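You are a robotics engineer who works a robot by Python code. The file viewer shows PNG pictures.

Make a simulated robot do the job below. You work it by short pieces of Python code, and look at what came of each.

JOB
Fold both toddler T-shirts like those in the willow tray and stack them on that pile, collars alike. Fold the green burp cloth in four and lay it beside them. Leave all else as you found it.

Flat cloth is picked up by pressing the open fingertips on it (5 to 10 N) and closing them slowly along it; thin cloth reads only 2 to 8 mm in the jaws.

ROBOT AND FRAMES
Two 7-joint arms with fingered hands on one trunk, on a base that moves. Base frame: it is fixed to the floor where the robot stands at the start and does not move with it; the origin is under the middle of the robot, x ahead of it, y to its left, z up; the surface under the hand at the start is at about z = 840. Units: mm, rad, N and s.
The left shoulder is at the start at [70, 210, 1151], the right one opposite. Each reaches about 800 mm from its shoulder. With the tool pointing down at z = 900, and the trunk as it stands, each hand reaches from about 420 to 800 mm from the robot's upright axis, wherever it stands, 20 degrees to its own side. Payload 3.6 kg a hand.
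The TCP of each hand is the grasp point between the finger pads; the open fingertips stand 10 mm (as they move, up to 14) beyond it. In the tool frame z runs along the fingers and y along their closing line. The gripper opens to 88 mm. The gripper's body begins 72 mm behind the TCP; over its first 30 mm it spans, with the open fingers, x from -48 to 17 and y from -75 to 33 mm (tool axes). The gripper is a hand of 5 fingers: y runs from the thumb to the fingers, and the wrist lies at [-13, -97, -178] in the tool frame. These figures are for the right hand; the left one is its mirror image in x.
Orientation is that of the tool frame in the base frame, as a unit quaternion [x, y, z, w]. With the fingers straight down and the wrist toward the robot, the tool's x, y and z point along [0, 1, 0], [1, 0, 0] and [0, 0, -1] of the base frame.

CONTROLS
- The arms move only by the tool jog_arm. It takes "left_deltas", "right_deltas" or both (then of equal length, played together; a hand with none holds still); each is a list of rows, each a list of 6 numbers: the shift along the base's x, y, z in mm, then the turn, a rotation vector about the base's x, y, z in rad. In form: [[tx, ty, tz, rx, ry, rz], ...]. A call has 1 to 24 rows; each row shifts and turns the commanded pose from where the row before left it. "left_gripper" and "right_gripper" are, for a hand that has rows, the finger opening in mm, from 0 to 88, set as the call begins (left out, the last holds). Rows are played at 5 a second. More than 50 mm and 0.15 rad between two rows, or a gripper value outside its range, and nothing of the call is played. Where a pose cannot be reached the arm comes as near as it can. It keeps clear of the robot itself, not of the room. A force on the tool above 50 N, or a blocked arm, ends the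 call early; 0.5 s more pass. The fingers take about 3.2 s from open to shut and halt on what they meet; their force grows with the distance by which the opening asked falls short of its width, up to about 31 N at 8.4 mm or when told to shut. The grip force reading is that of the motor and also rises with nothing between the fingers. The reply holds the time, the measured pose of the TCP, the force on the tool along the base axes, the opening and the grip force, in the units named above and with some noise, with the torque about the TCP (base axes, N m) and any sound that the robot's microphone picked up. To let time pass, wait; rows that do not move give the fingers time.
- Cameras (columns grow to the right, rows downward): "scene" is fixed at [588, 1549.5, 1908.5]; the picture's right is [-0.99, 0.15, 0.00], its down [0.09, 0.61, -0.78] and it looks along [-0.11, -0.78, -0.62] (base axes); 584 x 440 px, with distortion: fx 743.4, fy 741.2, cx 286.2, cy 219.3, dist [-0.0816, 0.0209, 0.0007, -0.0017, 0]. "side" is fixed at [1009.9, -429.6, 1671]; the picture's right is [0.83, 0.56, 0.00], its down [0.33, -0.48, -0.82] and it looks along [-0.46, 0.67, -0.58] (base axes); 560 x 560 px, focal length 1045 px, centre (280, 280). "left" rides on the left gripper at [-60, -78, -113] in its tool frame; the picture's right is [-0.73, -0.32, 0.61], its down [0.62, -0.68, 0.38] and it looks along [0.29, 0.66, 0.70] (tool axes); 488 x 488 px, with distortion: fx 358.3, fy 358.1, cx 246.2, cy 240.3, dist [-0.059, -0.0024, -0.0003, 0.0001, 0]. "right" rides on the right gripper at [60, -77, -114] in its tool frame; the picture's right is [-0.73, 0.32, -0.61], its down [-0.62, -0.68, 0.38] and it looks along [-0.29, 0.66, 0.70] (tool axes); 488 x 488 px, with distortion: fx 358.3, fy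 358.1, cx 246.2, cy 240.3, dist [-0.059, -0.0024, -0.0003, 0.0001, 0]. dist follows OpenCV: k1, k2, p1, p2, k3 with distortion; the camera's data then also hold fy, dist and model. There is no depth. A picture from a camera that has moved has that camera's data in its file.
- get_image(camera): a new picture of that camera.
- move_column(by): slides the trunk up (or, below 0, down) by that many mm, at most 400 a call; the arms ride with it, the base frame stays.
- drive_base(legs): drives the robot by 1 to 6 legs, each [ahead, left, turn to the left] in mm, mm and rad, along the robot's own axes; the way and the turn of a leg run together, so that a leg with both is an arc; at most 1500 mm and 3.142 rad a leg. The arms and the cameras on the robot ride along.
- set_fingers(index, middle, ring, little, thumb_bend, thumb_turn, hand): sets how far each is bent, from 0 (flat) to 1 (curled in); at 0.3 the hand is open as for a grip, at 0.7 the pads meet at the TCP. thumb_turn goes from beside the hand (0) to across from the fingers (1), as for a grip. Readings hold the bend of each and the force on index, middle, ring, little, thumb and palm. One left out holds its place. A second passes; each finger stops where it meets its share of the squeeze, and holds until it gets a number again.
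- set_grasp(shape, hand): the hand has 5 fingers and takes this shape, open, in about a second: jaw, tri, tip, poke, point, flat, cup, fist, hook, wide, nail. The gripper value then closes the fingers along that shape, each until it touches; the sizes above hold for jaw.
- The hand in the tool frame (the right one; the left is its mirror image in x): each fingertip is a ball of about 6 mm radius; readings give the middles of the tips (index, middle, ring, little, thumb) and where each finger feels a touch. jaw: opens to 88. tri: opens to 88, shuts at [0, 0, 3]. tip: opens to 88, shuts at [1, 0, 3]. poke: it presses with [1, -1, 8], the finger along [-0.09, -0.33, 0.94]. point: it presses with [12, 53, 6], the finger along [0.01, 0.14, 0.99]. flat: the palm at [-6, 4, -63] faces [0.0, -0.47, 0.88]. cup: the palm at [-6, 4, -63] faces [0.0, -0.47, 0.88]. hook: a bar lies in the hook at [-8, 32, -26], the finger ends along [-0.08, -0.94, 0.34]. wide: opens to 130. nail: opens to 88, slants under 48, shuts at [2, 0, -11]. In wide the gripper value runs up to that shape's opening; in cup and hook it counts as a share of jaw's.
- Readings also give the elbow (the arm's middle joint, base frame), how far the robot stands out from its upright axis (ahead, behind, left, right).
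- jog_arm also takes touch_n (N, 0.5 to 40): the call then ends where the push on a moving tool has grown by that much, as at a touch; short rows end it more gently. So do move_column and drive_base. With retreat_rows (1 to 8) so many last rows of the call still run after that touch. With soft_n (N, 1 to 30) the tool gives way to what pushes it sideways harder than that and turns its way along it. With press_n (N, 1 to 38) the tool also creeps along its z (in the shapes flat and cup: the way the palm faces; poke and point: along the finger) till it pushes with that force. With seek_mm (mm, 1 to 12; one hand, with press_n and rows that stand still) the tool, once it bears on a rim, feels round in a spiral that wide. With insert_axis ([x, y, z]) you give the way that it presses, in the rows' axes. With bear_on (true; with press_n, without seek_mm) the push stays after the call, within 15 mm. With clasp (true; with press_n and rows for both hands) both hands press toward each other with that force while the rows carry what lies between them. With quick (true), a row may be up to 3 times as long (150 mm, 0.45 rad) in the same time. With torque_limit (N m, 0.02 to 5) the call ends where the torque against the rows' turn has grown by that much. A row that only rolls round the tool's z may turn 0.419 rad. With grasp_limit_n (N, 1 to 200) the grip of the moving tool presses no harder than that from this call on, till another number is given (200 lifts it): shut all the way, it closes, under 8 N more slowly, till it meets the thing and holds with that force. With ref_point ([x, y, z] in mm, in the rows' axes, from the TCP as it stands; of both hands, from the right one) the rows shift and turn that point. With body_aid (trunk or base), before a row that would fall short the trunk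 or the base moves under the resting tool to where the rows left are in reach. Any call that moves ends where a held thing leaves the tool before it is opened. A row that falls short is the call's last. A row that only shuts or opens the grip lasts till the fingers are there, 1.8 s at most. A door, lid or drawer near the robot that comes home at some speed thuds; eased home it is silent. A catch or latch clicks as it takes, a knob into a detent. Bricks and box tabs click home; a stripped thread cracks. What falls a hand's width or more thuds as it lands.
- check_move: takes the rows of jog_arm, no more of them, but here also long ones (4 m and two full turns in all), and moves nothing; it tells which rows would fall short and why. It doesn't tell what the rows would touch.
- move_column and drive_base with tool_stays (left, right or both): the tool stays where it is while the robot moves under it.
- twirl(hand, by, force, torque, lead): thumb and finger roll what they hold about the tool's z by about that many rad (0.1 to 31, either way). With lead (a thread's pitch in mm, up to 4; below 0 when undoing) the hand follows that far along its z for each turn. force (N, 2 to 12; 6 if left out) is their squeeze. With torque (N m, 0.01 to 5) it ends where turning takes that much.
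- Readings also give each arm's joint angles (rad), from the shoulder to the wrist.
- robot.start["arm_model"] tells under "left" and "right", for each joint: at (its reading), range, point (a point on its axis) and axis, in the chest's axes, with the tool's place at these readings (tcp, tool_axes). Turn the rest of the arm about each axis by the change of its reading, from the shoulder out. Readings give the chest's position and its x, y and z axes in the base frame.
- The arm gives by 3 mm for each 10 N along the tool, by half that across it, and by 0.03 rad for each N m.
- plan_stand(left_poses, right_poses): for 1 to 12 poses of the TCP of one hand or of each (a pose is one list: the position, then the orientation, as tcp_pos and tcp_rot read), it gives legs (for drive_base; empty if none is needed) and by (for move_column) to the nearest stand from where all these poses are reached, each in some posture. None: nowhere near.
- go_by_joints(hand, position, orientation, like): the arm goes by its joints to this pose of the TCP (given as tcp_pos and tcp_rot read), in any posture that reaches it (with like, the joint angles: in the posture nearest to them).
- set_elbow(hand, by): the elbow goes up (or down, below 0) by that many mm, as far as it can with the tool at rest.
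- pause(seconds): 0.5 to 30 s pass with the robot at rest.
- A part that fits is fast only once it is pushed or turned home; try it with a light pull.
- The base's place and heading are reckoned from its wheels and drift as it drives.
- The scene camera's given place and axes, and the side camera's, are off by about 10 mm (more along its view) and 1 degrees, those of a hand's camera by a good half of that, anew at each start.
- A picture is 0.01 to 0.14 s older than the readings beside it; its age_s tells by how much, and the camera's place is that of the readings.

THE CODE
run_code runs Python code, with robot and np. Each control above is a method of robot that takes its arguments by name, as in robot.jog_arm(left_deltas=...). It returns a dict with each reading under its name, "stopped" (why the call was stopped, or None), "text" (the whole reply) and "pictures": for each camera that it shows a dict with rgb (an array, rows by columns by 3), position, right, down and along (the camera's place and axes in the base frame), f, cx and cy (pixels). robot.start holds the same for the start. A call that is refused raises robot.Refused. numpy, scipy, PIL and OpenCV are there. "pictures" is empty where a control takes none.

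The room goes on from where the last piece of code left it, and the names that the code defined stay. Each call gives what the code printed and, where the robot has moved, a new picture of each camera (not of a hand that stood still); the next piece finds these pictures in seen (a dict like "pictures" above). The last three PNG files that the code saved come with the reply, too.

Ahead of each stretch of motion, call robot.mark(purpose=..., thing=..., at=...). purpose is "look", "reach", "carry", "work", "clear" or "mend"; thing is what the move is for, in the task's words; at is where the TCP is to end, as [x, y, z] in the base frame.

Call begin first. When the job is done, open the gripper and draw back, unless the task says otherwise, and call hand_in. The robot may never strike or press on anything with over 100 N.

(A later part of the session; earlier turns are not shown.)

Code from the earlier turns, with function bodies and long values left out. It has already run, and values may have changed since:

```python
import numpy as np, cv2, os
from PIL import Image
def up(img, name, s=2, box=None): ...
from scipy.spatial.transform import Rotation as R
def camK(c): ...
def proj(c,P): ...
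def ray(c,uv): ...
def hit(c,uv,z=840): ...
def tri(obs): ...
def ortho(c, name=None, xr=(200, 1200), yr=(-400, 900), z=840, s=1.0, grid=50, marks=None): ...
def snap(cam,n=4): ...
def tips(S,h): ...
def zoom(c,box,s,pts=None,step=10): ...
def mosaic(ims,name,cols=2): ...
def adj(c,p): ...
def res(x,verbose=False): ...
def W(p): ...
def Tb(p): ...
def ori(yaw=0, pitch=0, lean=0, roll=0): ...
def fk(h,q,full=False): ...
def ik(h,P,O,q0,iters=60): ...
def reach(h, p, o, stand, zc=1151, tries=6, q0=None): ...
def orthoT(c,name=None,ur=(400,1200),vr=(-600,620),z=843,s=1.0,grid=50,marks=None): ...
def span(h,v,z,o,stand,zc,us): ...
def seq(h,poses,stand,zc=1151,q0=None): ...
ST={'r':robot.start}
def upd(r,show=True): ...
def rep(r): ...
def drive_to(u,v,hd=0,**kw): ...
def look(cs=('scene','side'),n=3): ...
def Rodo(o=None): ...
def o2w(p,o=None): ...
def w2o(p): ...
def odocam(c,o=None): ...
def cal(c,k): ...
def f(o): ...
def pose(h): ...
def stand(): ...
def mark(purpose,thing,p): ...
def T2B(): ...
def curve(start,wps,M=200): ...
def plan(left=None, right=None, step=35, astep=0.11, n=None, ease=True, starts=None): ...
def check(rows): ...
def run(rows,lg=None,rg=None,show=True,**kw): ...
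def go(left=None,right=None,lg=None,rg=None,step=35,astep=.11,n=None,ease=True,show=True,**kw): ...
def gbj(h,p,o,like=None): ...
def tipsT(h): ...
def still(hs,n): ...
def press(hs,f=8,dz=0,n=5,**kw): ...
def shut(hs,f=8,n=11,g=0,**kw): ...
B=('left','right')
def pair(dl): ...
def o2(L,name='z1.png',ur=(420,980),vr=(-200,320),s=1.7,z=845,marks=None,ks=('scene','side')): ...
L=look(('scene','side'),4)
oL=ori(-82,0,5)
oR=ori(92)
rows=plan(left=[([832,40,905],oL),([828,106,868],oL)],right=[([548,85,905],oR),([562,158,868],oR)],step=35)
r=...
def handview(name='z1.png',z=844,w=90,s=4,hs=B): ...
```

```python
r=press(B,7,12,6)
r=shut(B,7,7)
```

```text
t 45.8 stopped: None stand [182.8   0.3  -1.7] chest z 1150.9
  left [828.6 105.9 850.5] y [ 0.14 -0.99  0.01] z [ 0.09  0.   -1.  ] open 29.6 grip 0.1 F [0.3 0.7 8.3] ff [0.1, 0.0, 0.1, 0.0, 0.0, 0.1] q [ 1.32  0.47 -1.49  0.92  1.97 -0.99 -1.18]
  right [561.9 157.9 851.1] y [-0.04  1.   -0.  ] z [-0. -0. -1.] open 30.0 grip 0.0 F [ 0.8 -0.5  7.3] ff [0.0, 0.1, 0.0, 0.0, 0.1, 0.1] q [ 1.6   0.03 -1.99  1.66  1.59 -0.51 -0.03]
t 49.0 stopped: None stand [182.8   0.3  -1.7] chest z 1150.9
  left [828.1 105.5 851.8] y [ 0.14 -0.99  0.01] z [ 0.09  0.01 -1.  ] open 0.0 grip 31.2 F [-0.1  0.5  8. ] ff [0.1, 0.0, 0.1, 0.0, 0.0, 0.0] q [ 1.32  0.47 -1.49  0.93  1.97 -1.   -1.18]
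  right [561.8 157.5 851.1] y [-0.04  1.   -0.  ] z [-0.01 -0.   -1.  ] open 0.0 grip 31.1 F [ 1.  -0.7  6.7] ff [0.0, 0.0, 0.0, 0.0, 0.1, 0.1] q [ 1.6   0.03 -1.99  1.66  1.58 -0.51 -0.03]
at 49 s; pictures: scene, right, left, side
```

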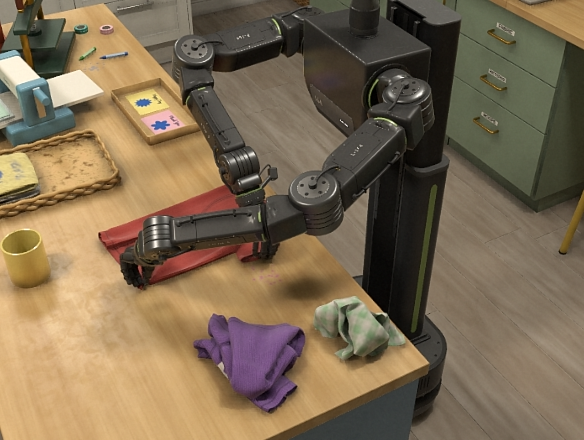

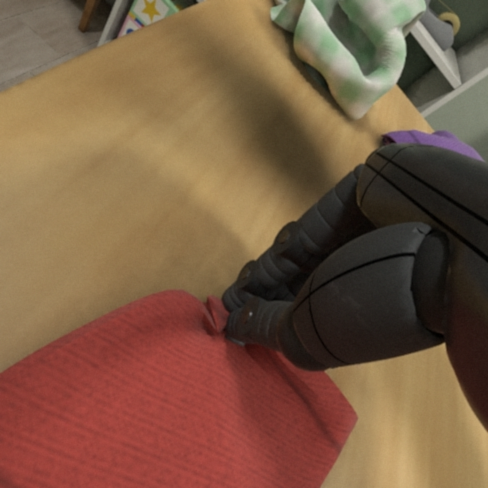

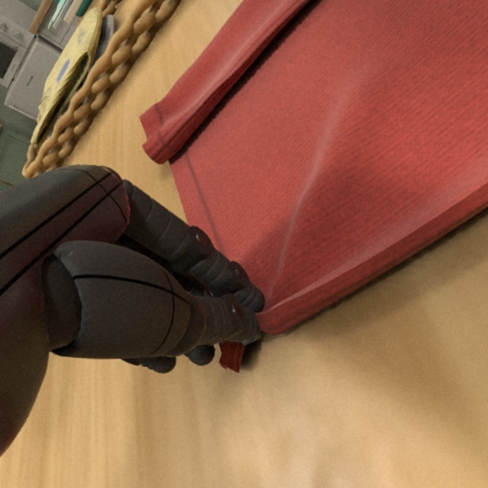

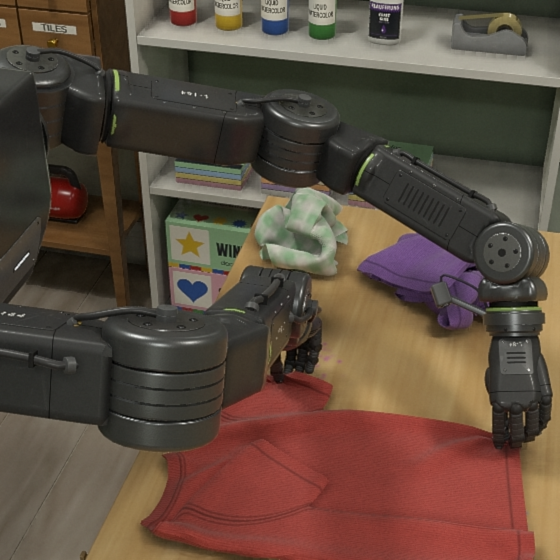

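```python
def arc(p0,p1,h,ths):
    p0=np.array(p0,float);p1=np.array(p1,float);out=[]
    for t in np.radians(ths):
        s=(1-np.cos(t))/2; p=p0+(p1-p0)*s; p[2]+=h*np.sin(t); out.append(p)
    return out
pL,_=pose('left');pR,_=pose('right')
eL=[832,35,866]; eR=[576,-55,874]
mark('work','red T-shirt',eR)
ths=[25,50,75,100]
r=go(left=[(p,oL) for p in arc(pL,eL,32,ths)],right=[(p,oR) for p in arc(pR,eR,85,ths)],step=20)
```

```text
t 52.9 stopped: None stand [182.8   0.3  -1.7] chest z 1150.9
  left [830.5  65.2 888.5] y [ 0.14 -0.99 -0.01] z [ 0.09  0.02 -1.  ] open 0.0 grip 31.1 F [ 0.3 -0.4 -0.2] ff [0.0, 0.1, 0.0, 0.0, 0.1, 0.1] q [ 1.39  0.41 -1.49  0.96  1.92 -1.02 -1.04]
  right [570.5  33.2 945.3] y [-0.04  1.    0.  ] z [ 0.  0. -1.] open 0.0 grip 30.9 F [-0.4  0.4  0.4] ff [0.0, 0.0, 0.0, 0.1, 0.1, 0.1] q [ 1.77  0.48 -1.88  2.02  1.78 -0.66 -0.23]
at 53 s; pictures: scene, right, left, side
```

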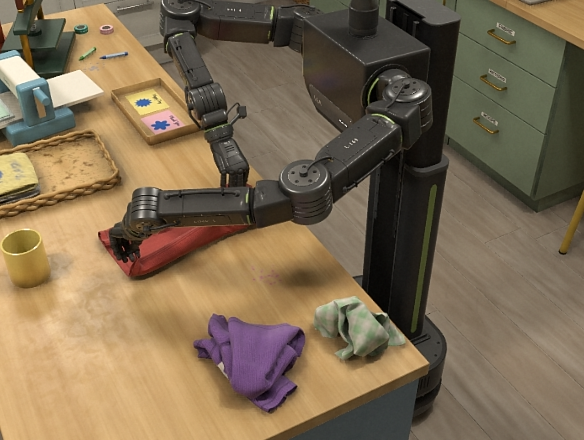

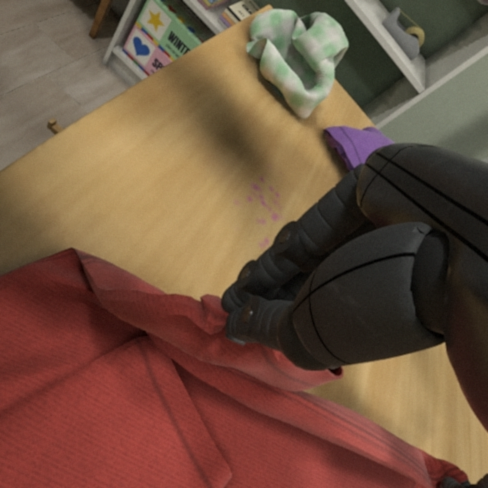

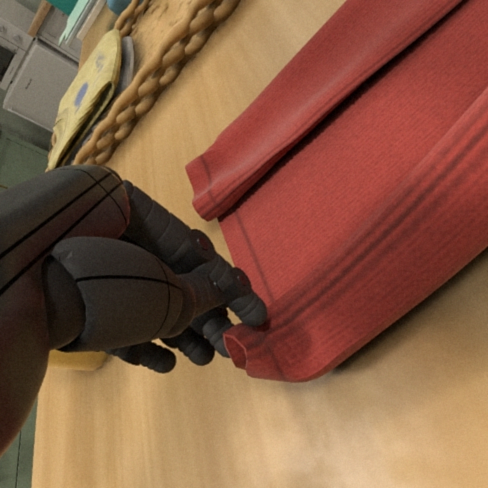

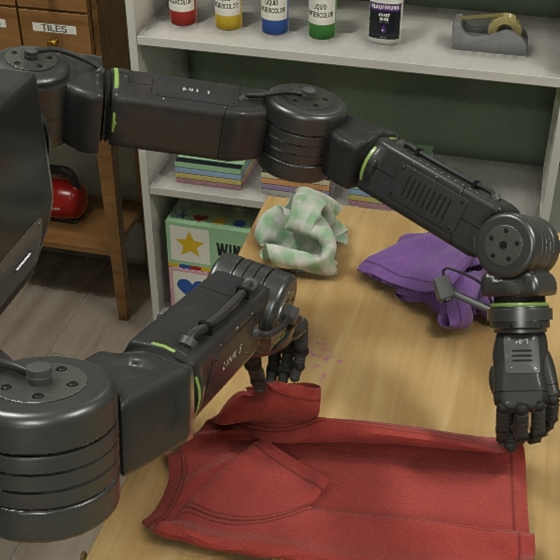

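```python
for h in B: print(h,ST['r'][h+'_fingertips'],ST['r'][h+'_bend'])
L=look(('left','side','scene'),3)
up(L['left']['rgb'],'z1.png',4.5,(120,200,400,420))
up(L['side']['rgb'],'z2.png',3.2,(130,350,560,560))
up(L['scene']['rgb'],'z3.png',7,(85,190,260,295))
```

```text
left [[-3.9, 0.1, 2.1], [8.8, -6.4, 0.7], [23.0, -1.2, 0.6], [34.8, 0.1, -9.8], [1.2, 15.8, -3.9]] [0.72, 0.74, 0.72, 0.72, 0.7, 1.0]
right [[5.3, 1.4, 2.9], [-9.5, 1.5, 4.2], [-23.2, -1.6, -0.5], [-36.4, 0.1, -10.5], [-0.7, -5.6, 1.9]] [0.7, 0.71, 0.72, 0.72, 0.71, 1.0]
at 56 s; pictures: z1.png, z2.png, z3.png
```

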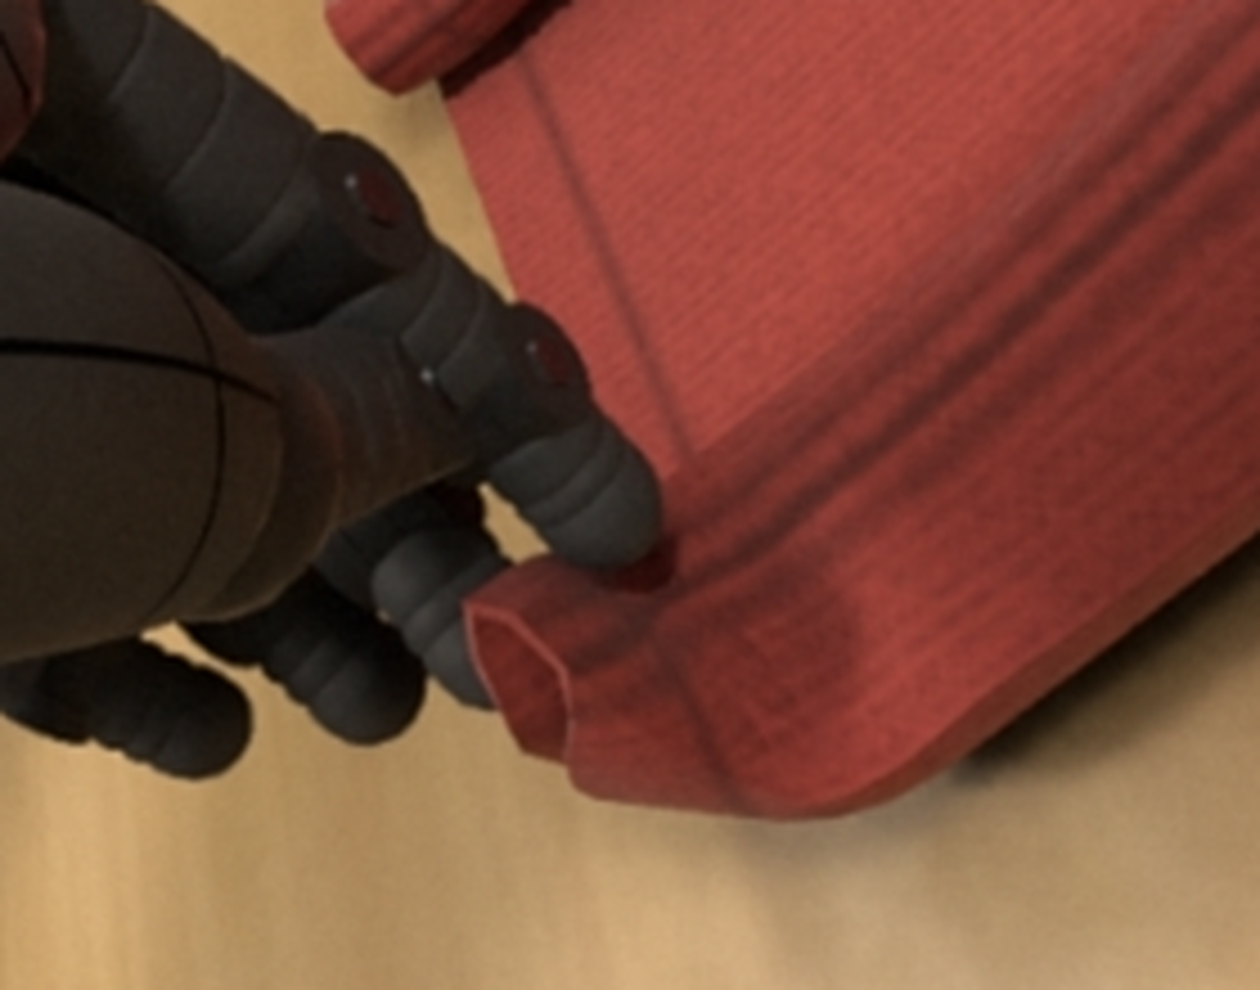

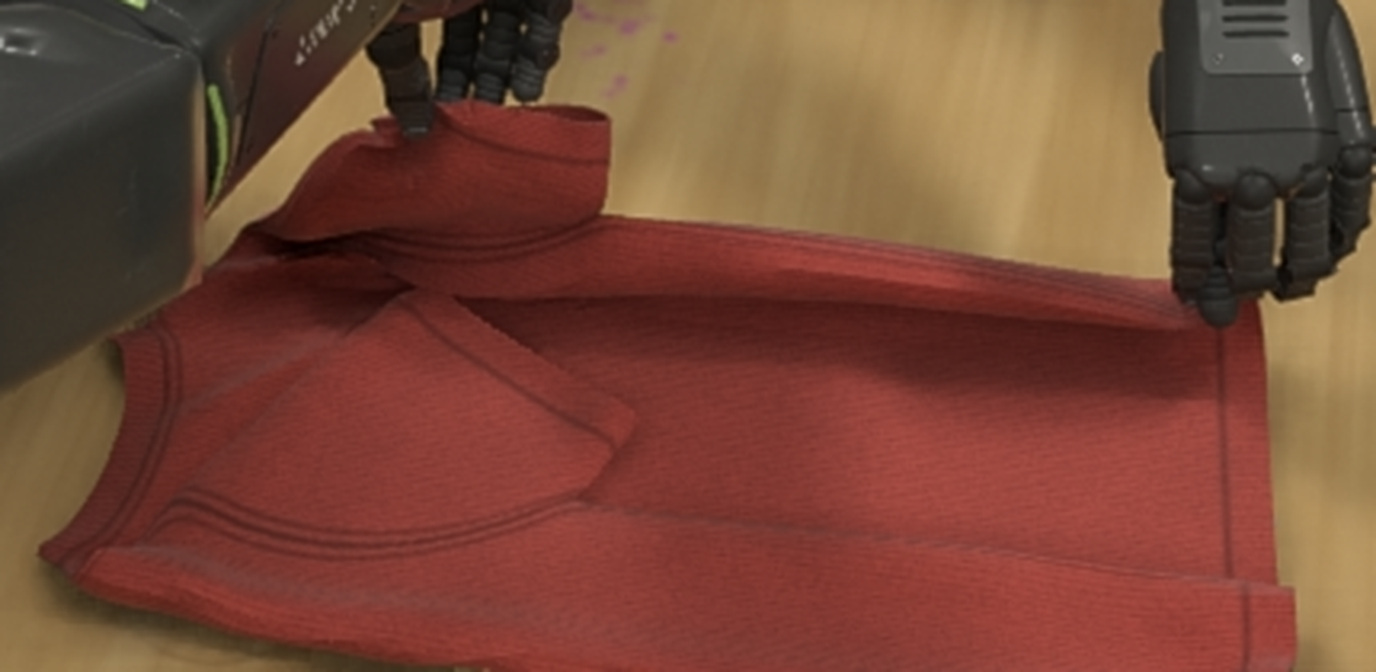

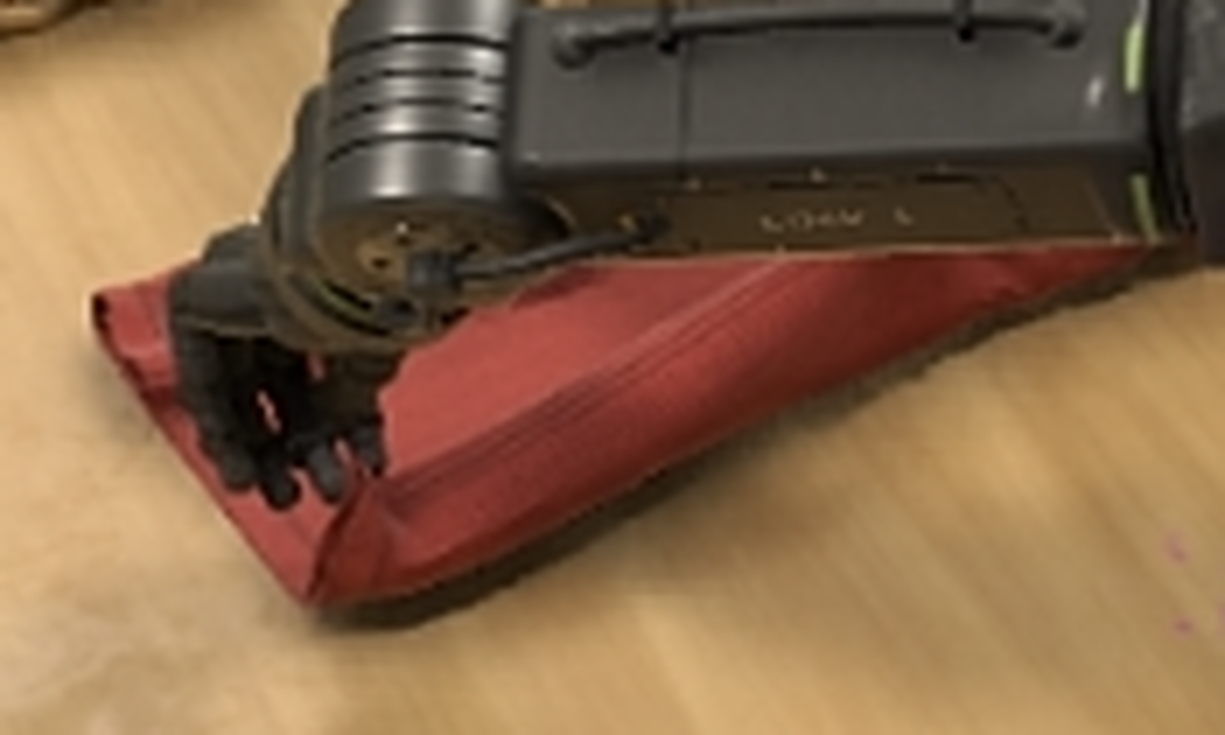

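```python
eL=[833,22,868]
ths=[125,150,180]
r=go(left=[(p,oL) for p in arc(pL,eL,32,ths)],right=[(p,oR) for p in arc(pR,eR,85,ths)],step=20)
L=look(('scene','side'),3)
o2(L,ur=(420,920),vr=(-170,250),s=2.0,z=850)
```

```text
t 60.4 stopped: None stand [182.8   0.3  -1.7] chest z 1150.4
  left [833.1  21.2 867.6] y [ 0.13 -0.99 -0.  ] z [ 0.09  0.02 -1.  ] open 0.0 grip 30.7 F [ 0.3 -0.3  0.6] ff [0.1, 0.1, 0.0, 0.1, 0.0, 0.1] q [ 1.35  0.28 -1.48  0.84  1.89 -1.   -1.05]
  right [576.  -55.4 874.2] y [-0.03  1.   -0.  ] z [-0. -0. -1.] open 0.0 grip 30.6 F [-0.5  0.4  0.7] ff [0.0, 0.1, 0.1, 0.1, 0.1, 0.0] q [ 1.62  0.74 -1.96  2.05  1.75 -0.64 -0.5 ]
at 61 s; pictures: scene, right, left, side, z1.png
```

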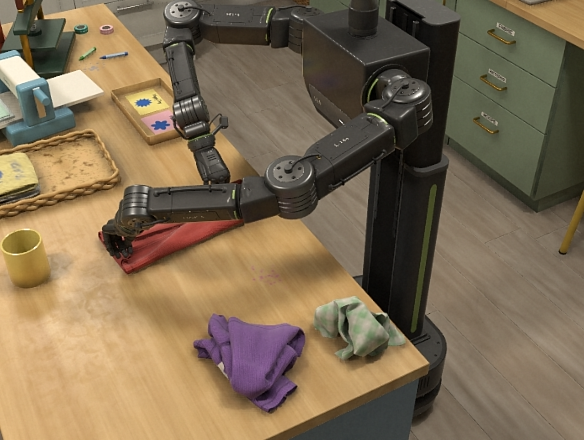

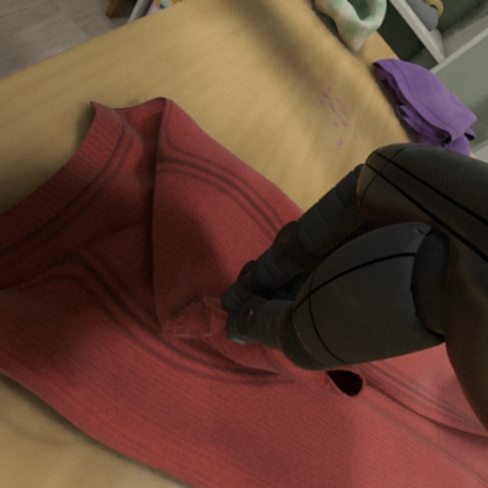

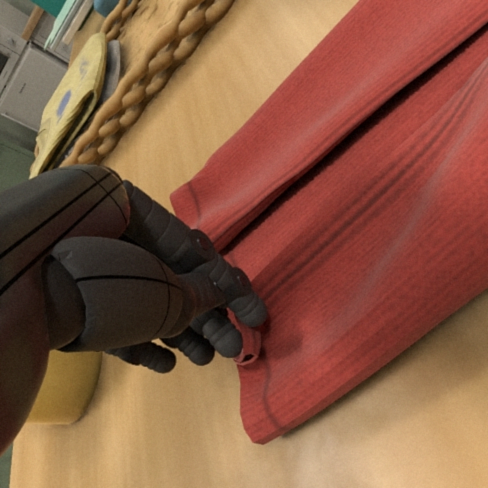

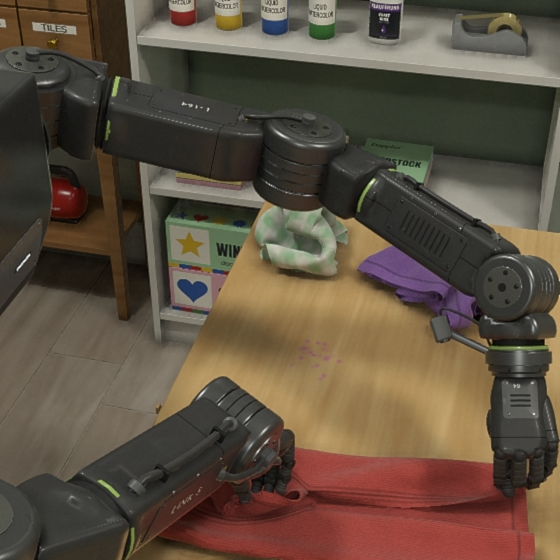

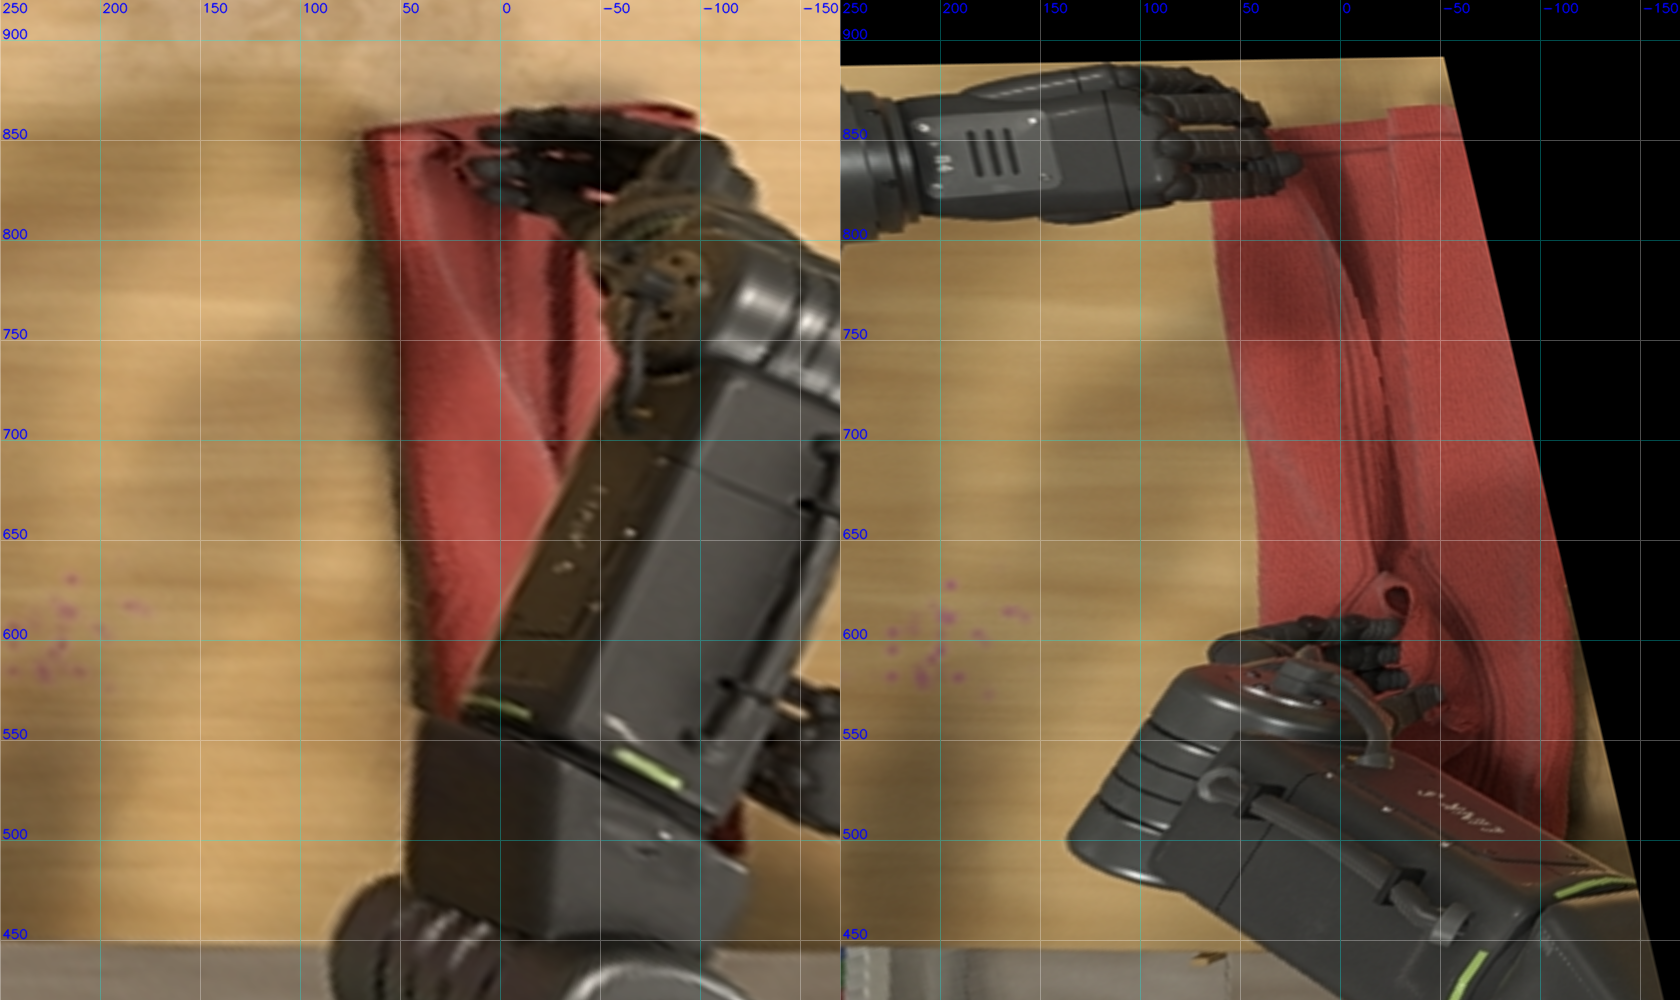

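```python
mark('clear','red T-shirt',[570,-100,930])
r=go(left=[([833,13,866],oL)],right=[([576,-62,871],oR)],n=2,ease=False,show=False)
r=go(left=[([833,2,868],oL)],right=[([576,-76,872],oR)],n=6,ease=False,lg=28,rg=28,show=False)
r=go(left=[([833,-16,880],oL),([800,10,950],ori(-65,0,3)),([690,150,990],ori(-40))],right=[([576,-96,882],oR),([570,-130,940],ori(75)),([560,-200,980],ori(50))],step=35)
L=look(('scene','side'),3)
o2(L,ur=(420,920),vr=(-170,250),s=2.0,z=850)
```

```text
t 69.1 stopped: None stand [182.8   0.3  -1.7] chest z 1151.4
  left [689.7 150.9 991. ] y [ 0.76 -0.65 -0.  ] z [-0. -0. -1.] open 27.3 grip 0.0 F [-0.3 -0.2 -0.7] ff [0.0, 0.1, 0.0, 0.0, 0.1, 0.0] q [ 1.79  1.05 -1.77  2.04  1.43 -0.91  0.4 ]
  right [ 559.6 -200.1  979.8] y [ 0.64  0.77 -0.  ] z [-0.  0. -1.] open 30.0 grip 0.0 F [0.5 1.2 0.9] ff [0.0, 0.1, 0.0, 0.0, 0.0, 0.0] q [ 1.97  1.37 -1.97  2.41  1.52 -0.87  0.15]
at 69 s; pictures: scene, right, left, side, z1.png
```

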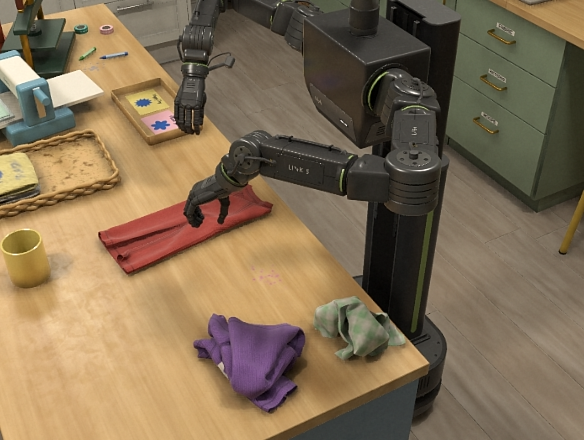

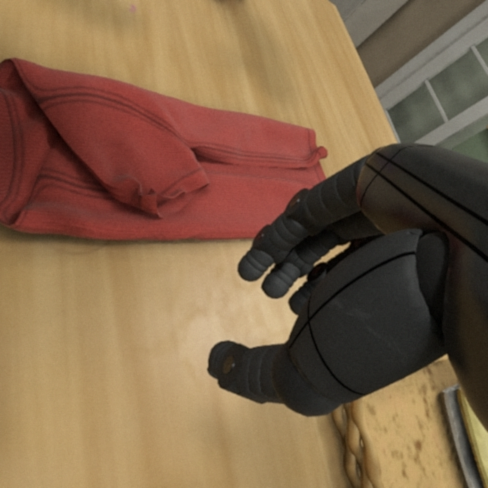

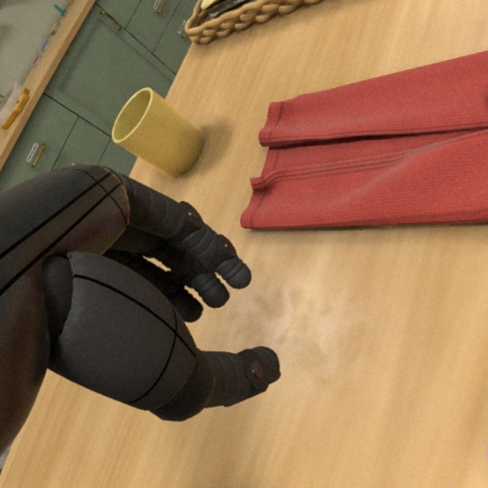

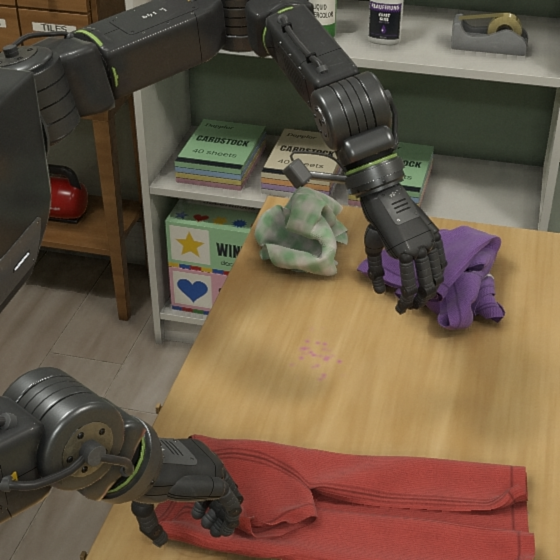

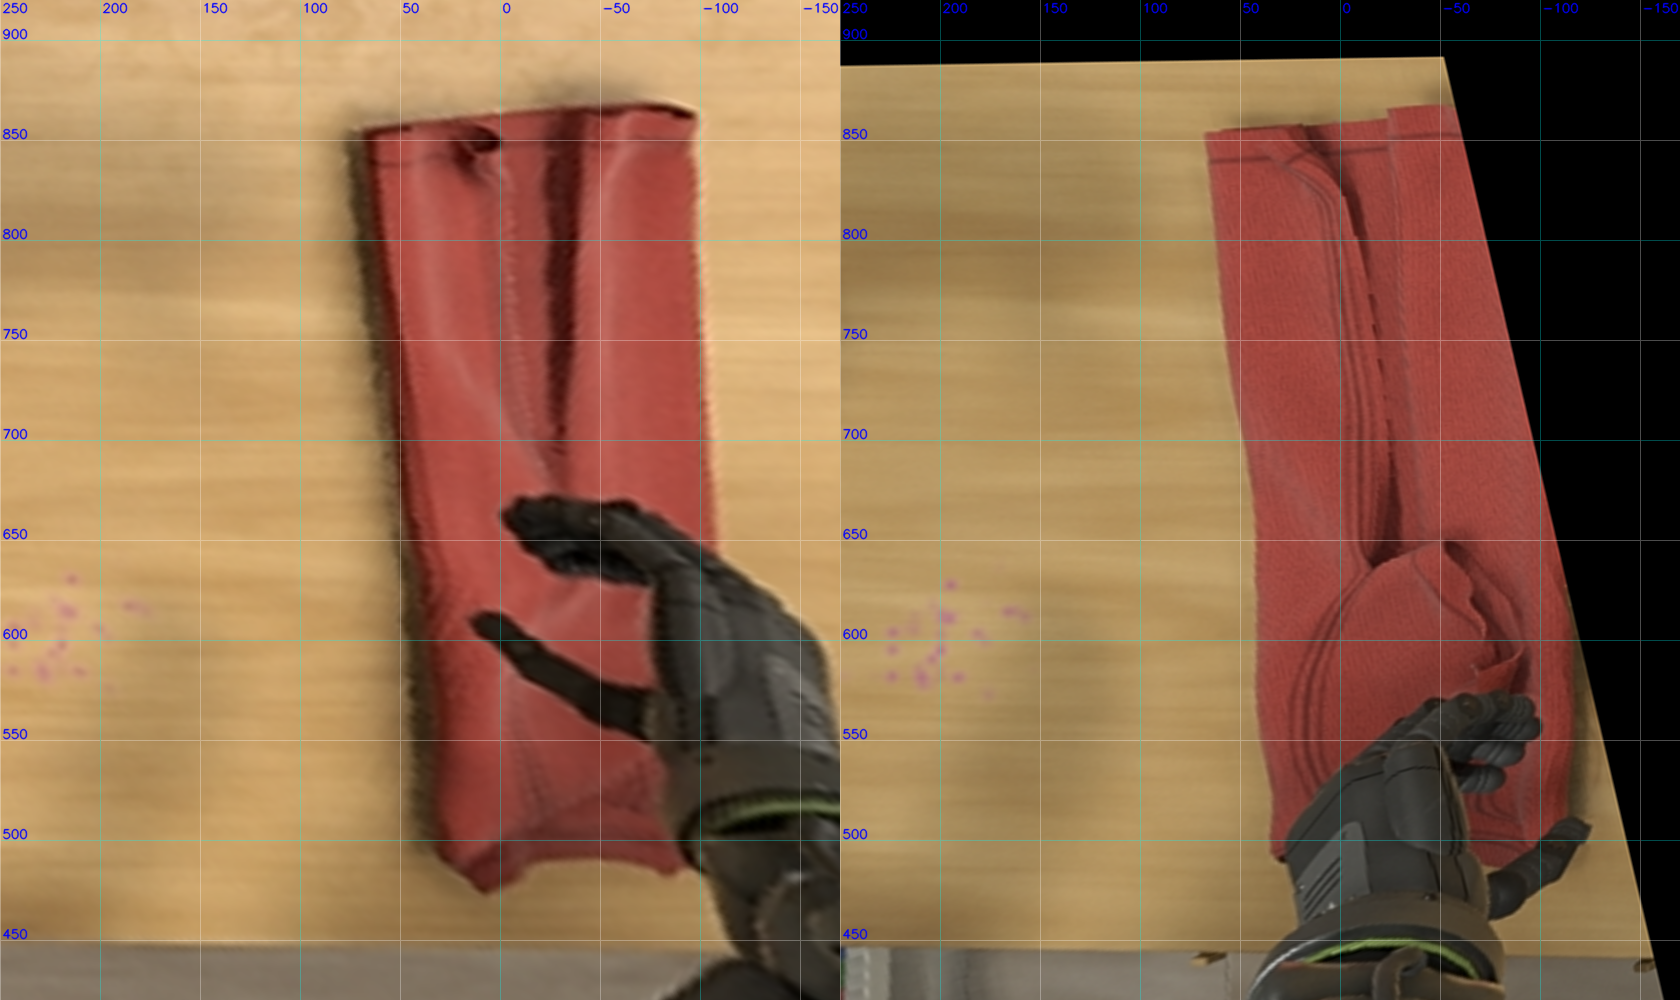

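```python
oL=ori(-14); oR=ori(22)
gL=np.array([845,45,870.]); gR=np.array([855,-77,870.])
eL=np.array([508,20,878.]); eR=np.array([516,-102,878.])
rows=plan(left=[([800,85,930],ori(-22)),(gL,oL)],right=[([770,-110,935],ori(30)),(gR,oR)])
ths=[30,60,90,120,150,180]
def chain(*rs): return {k:sum([r[k] for r in rs],[]) for k in rs[0]}
rows2=plan(left=[(p,ori(-14-8*t/180,18*t/180)) for p,t in zip(arc(gL,eL,140,ths),ths)],right=[(p,ori(22+8*t/180,18*t/180)) for p,t in zip(arc(gR,eR,140,ths),ths)],starts={'left':(gL,oL),'right':(gR,oR)})
r=check(chain(rows,rows2))
```

```text
rows 30 left hand would fall short: row 13, 14, 15 (row 13: joint 4 at its end (1 is at the shoulder); short by 47.0 mm and 0.035 rad; the last pose is in reach with the trunk moved by 50.0 mm; with body_aid the robot looks for a place from which the rows are in reach)
right hand would fall short: row 13, 14, 15 (row 13: joint 4 at its end (1 is at the shoulder); short by 47.0 mm and 0.035 rad; the last pose is in reach with the trunk moved by 100.0 mm; with body_aid the robot looks for a place from which the rows are in reach)
left fingertips at the last pose, as now bent (base frame): [[490.0, 198.0, 881.0], [490.0, 212.0, 881.0], [490.0, 226.0, 884.0], [489.0, 239.0, 894.0], [452.0, 203.0, 869.0]]
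right fingertips at the last pose, as now bent (base frame): [[531.0, 111.0, 881.0], [543.0, 103.0, 881.0], [552.0, 93.0, 884.0], [562.0, 84.0, 894.0], [511.0, 77.0, 869.0]]
at 69 s; pictures: scene, side
```

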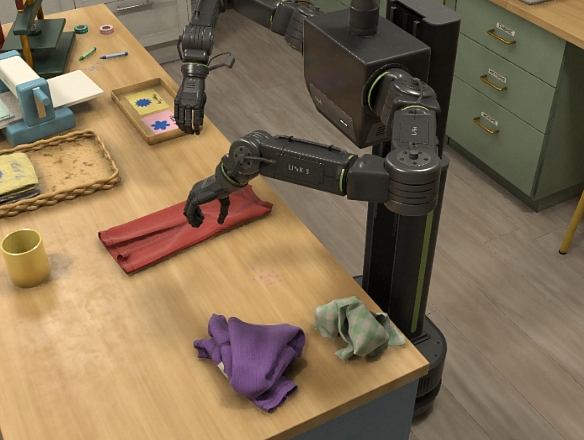

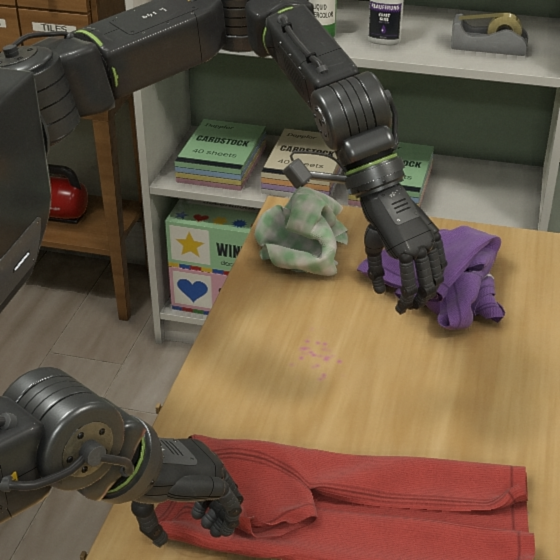

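```python
st=stand()
def tst(h,p,o,st,zc,q0=None):
    c,q,pts=reach(h,p,o,st,zc,tries=1,q0=np.array(ST['r'][h+'_joint angles']) if q0 is None else q0); return f"{c:.0f}/q4={q[3]:.2f},q6={q[5]:.2f}"
for zc in (1150,1200,1240,1280):
    print(zc,'grasp',tst('left',gL-[0,0,19],oL,st,zc),tst('right',gR-[0,0,19],oR,st,zc))
    for pt in (0,10,20):
        print('   end pitch',pt,tst('left',eL,ori(-20,pt),st,zc),tst('right',eR,ori(28,pt),st,zc),'| 150deg',tst('left',eL+[22,0,68],ori(-20,pt*.5),st,zc),tst('right',eR+[22,0,68],ori(28,pt*.5),st,zc))
```

```text
1150 grasp 0/q4=1.21,q6=-0.80 0/q4=1.08,q6=-0.61
   end pitch 0 12/q4=2.49,q6=-1.39 35/q4=2.49,q6=-0.97 | 150deg 13/q4=2.49,q6=-1.34 32/q4=2.49,q6=-0.92
   end pitch 10 30/q4=2.49,q6=-1.39 53/q4=2.49,q6=-1.00 | 150deg 29/q4=2.49,q6=-1.39 49/q4=2.49,q6=-0.88
   end pitch 20 35/q4=2.49,q6=-1.39 56/q4=2.49,q6=-1.12 | 150deg 43/q4=2.49,q6=-1.39 63/q4=2.49,q6=-0.86
1200 grasp 1/q4=1.12,q6=-0.72 0/q4=0.97,q6=-0.53
   end pitch 0 0/q4=2.44,q6=-1.39 4/q4=2.49,q6=-1.06 | 150deg 1/q4=2.49,q6=-1.39 19/q4=2.49,q6=-0.95
   end pitch 10 0/q4=2.48,q6=-1.17 14/q4=2.49,q6=-1.13 | 150deg 13/q4=2.49,q6=-1.39 32/q4=2.49,q6=-0.94
   end pitch 20 0/q4=2.47,q6=-1.39 12/q4=2.49,q6=-1.24 | 150deg 23/q4=2.49,q6=-1.39 42/q4=2.49,q6=-0.94
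1240 grasp 0/q4=1.00,q6=-0.65 0/q4=0.84,q6=-0.46
   end pitch 0 0/q4=2.35,q6=-1.39 0/q4=2.41,q6=-1.11 | 150deg 0/q4=2.44,q6=-1.39 0/q4=2.49,q6=-1.11
   end pitch 10 0/q4=2.37,q6=-1.39 0/q4=2.43,q6=-1.09 | 150deg 0/q4=2.47,q6=-1.39 10/q4=2.49,q6=-1.02
   end pitch 20 0/q4=2.36,q6=-1.39 1/q4=2.41,q6=-1.05 | 150deg 0/q4=2.49,q6=-1.39 16/q4=2.49,q6=-1.04
1280 grasp 0/q4=0.85,q6=-0.56 0/q4=0.64,q6=-0.40
   end pitch 0 1/q4=2.24,q6=-1.39 0/q4=2.30,q6=-1.06 | 150deg 0/q4=2.36,q6=-1.39 0/q4=2.41,q6=-1.08
   end pitch 10 1/q4=2.26,q6=-1.39 0/q4=2.31,q6=-1.03 | 150deg 0/q4=2.39,q6=-1.39 0/q4=2.44,q6=-1.08
   end pitch 20 0/q4=2.23,q6=-1.39 0/q4=2.28,q6=-0.99 | 150deg 0/q4=2.40,q6=-1.15 0/q4=2.45,q6=-1.07
at 69 s; pictures: none, as the robot has not moved
```

```python
mark('reach','red T-shirt',[855,-77,851])
r=upd(robot.move_column(by=120,tool_stays='both'))
rows=plan(left=[([800,85,930],ori(-22)),(gL,oL)],right=[([770,-110,935],ori(30)),(gR,oR)])
rows2=plan(left=[(p,ori(-14-6*t/180,12*t/180)) for p,t in zip(arc(gL,eL,130,ths),ths)],right=[(p,ori(22+6*t/180,12*t/180)) for p,t in zip(arc(gR,eR,130,ths),ths)],starts={'left':(gL,oL),'right':(gR,oR)})
r=check(chain(rows,rows2))
if 'short' not in r['text']:
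    r=run(rows,lg=30,rg=30,grasp_limit_n=12); handview(z=848)
```

```text
t 71.4 stopped: None stand [182.8   0.3  -1.7] chest z 1270.0
  left [690.1 150.5 990.4] y [ 0.76 -0.65 -0.  ] z [-0.01 -0.   -1.  ] open 27.3 grip 0.1 F [-0.6 -0.5 -0.8] ff [0.1, 0.0, 0.1, 0.0, 0.0, 0.0] q [ 1.56  1.01 -1.89  1.98  1.12 -0.68  0.52]
  right [ 559.9 -200.1  979.4] y [ 0.64  0.77 -0.  ] z [-0.  0. -1.] open 30.0 grip 0.0 F [-0.4  0.1 -0.3] ff [0.0, 0.1, 0.0, 0.0, 0.0, 0.1] q [ 1.7   1.28 -2.16  2.33  1.07 -0.58  0.31]
rows 30 left hand would fall short: row 14, 15 (row 14: joint 3, 6 at its end (1 is at the shoulder); short by 25.0 mm and 0.017 rad; another posture of the arm reaches the last pose; with body_aid the robot looks for a place from which the rows are in reach)
left fingertips at the last pose, as now bent (base frame): [[491.0, 199.0, 879.0], [490.0, 213.0, 879.0], [489.0, 227.0, 882.0], [489.0, 240.0, 892.0], [451.0, 203.0, 872.0]]
right fingertips at the last pose, as now bent (base frame): [[532.0, 111.0, 879.0], [543.0, 103.0, 880.0], [553.0, 92.0, 882.0], [562.0, 84.0, 893.0], [509.0, 77.0, 872.0]]
at 71 s; pictures: scene, side
```

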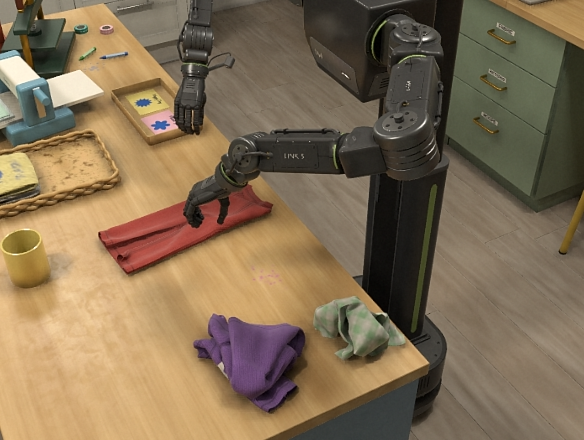

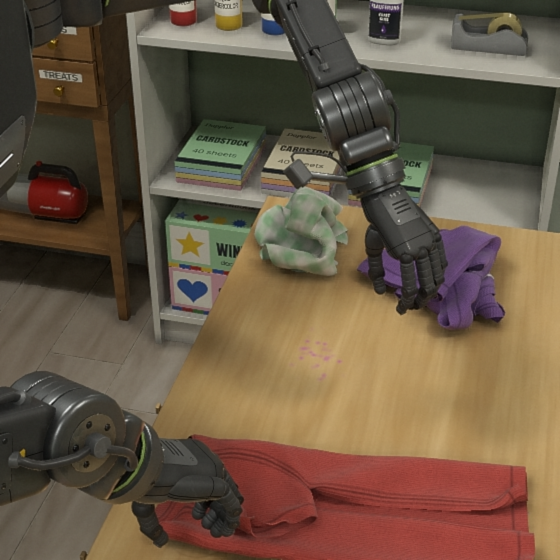

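```python
for yl,yr,pt in [(-30,28,10),(-35,30,0),(-38,32,12),(-45,35,12)]:
    rows2=plan(left=[(p,ori(-14+(yl+14)*t/180,pt*t/180)) for p,t in zip(arc(gL,eL,130,ths),ths)],right=[(p,ori(22+(yr-22)*t/180,pt*t/180)) for p,t in zip(arc(gR,eR,130,ths),ths)],starts={'left':(gL,oL),'right':(gR,oR)})
    rr=robot.check_move(**{k:v for k,v in plan(left=[(gL,oL)]+[(p,ori(-14+(yl+14)*t/180,pt*t/180)) for p,t in zip(arc(gL,eL,130,ths),ths)],right=[(gR,oR)]+[(p,ori(22+(yr-22)*t/180,pt*t/180)) for p,t in zip(arc(gR,eR,130,ths),ths)],step=44,astep=.14).items()})
    print(yl,yr,pt,rr['text'].split('left fingertips')[0])
```

```text
Traceback (most recent call last):
  File "code34", line 4, in <module>
    rr=robot.check_move(**{k:v for k,v in plan(left=[(gL,oL)]+[(p,ori(-14+(yl+14)*t/180,pt*t/180)) for p,t in zip(arc(gL,eL,130,ths),ths)],right=[(gR,oR)]+[(p,ori(22+(yr-22)*t/180,pt*t/180)) for p,t in zip(arc(gR,eR,130,ths),ths)],step=44,astep=.14).items()})
Refused: the rows must be a list of 1 to 24 entries
at 71 s; pictures: none, as the robot has not moved
```

```python
def check(rows,short=True):
    N=len(next(iter(rows.values())))
    if N>24:
        idx=np.array_split(np.arange(N),24); r2={}
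        for key,v in rows.items():
            v=np.array(v);o=[]
            for ii in idx:
                rr=R.identity()
                for x in v[ii]: rr=R.from_rotvec(x[3:])*rr
                o.append(np.r_[v[ii,:3].sum(0),rr.as_rotvec()].tolist())
            r2[key]=o
        rows=r2
    r=robot.check_move(**rows); t=r['text']
    print('rows',N,'\n'.join(l for l in t.split('\n') if 'fingertips at' not in l)); return 'every row is in reach' in t
for yl,yr,pt in [(-30,28,10),(-35,30,0),(-38,32,12),(-45,35,12)]:
    rows2=plan(left=[(p,ori(-14+(yl+14)*t/180,pt*t/180)) for p,t in zip(arc(gL,eL,130,ths),ths)],right=[(p,ori(22+(yr-22)*t/180,pt*t/180)) for p,t in zip(arc(gR,eR,130,ths),ths)],starts={'left':(gL,oL),'right':(gR,oR)})
    print(yl,yr,pt); check(chain(rows,rows2))
```

```text
-30 28 10
rows 30 every row is in reach
-35 30 0
rows 30 every row is in reach
-38 32 12
rows 30 every row is in reach
-45 35 12
rows 30 every row is in reach
at 71 s; pictures: scene, side
```

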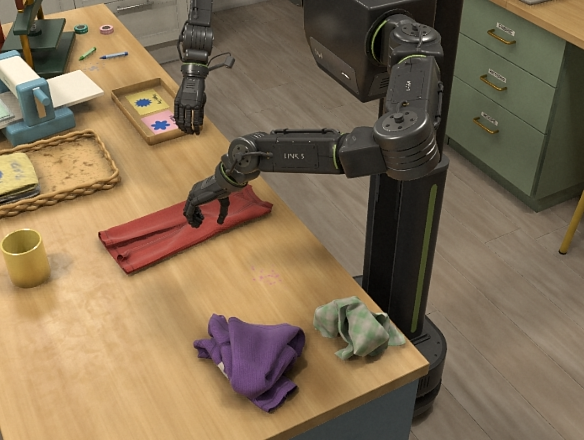

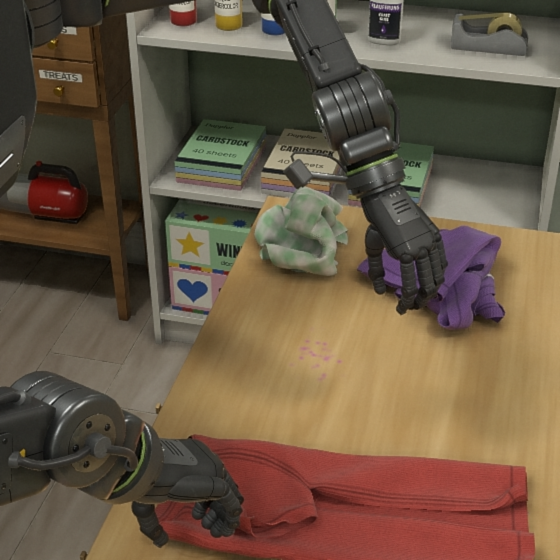

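```python
r=run(rows,lg=33,rg=33,grasp_limit_n=12); handview(z=848)
```

```text
t 75.2 stopped: None stand [182.8   0.3  -1.7] chest z 1270.5
  left [845.1  45.4 869.9] y [ 0.97 -0.24  0.  ] z [ 0. -0. -1.] open 33.1 grip 0.0 F [-0.3 -0.8  0.3] ff [0.0, 0.0, 0.1, 0.0, 0.0, 0.0] q [ 1.26  0.28 -1.8   1.01  0.91 -0.66  0.94]
  right [855.7 -77.1 869.5] y [ 0.93  0.38 -0.01] z [-0.01 -0.01 -1.  ] open 33.1 grip 0.2 F [ 0.3 -0.   0.6] ff [0.0, 0.0, 0.0, 0.0, 0.0, 0.0] q [ 1.29  0.18 -1.9   0.8   1.33 -0.5   0.44]
at 75 s; pictures: scene, right, left, side, z1.png
```

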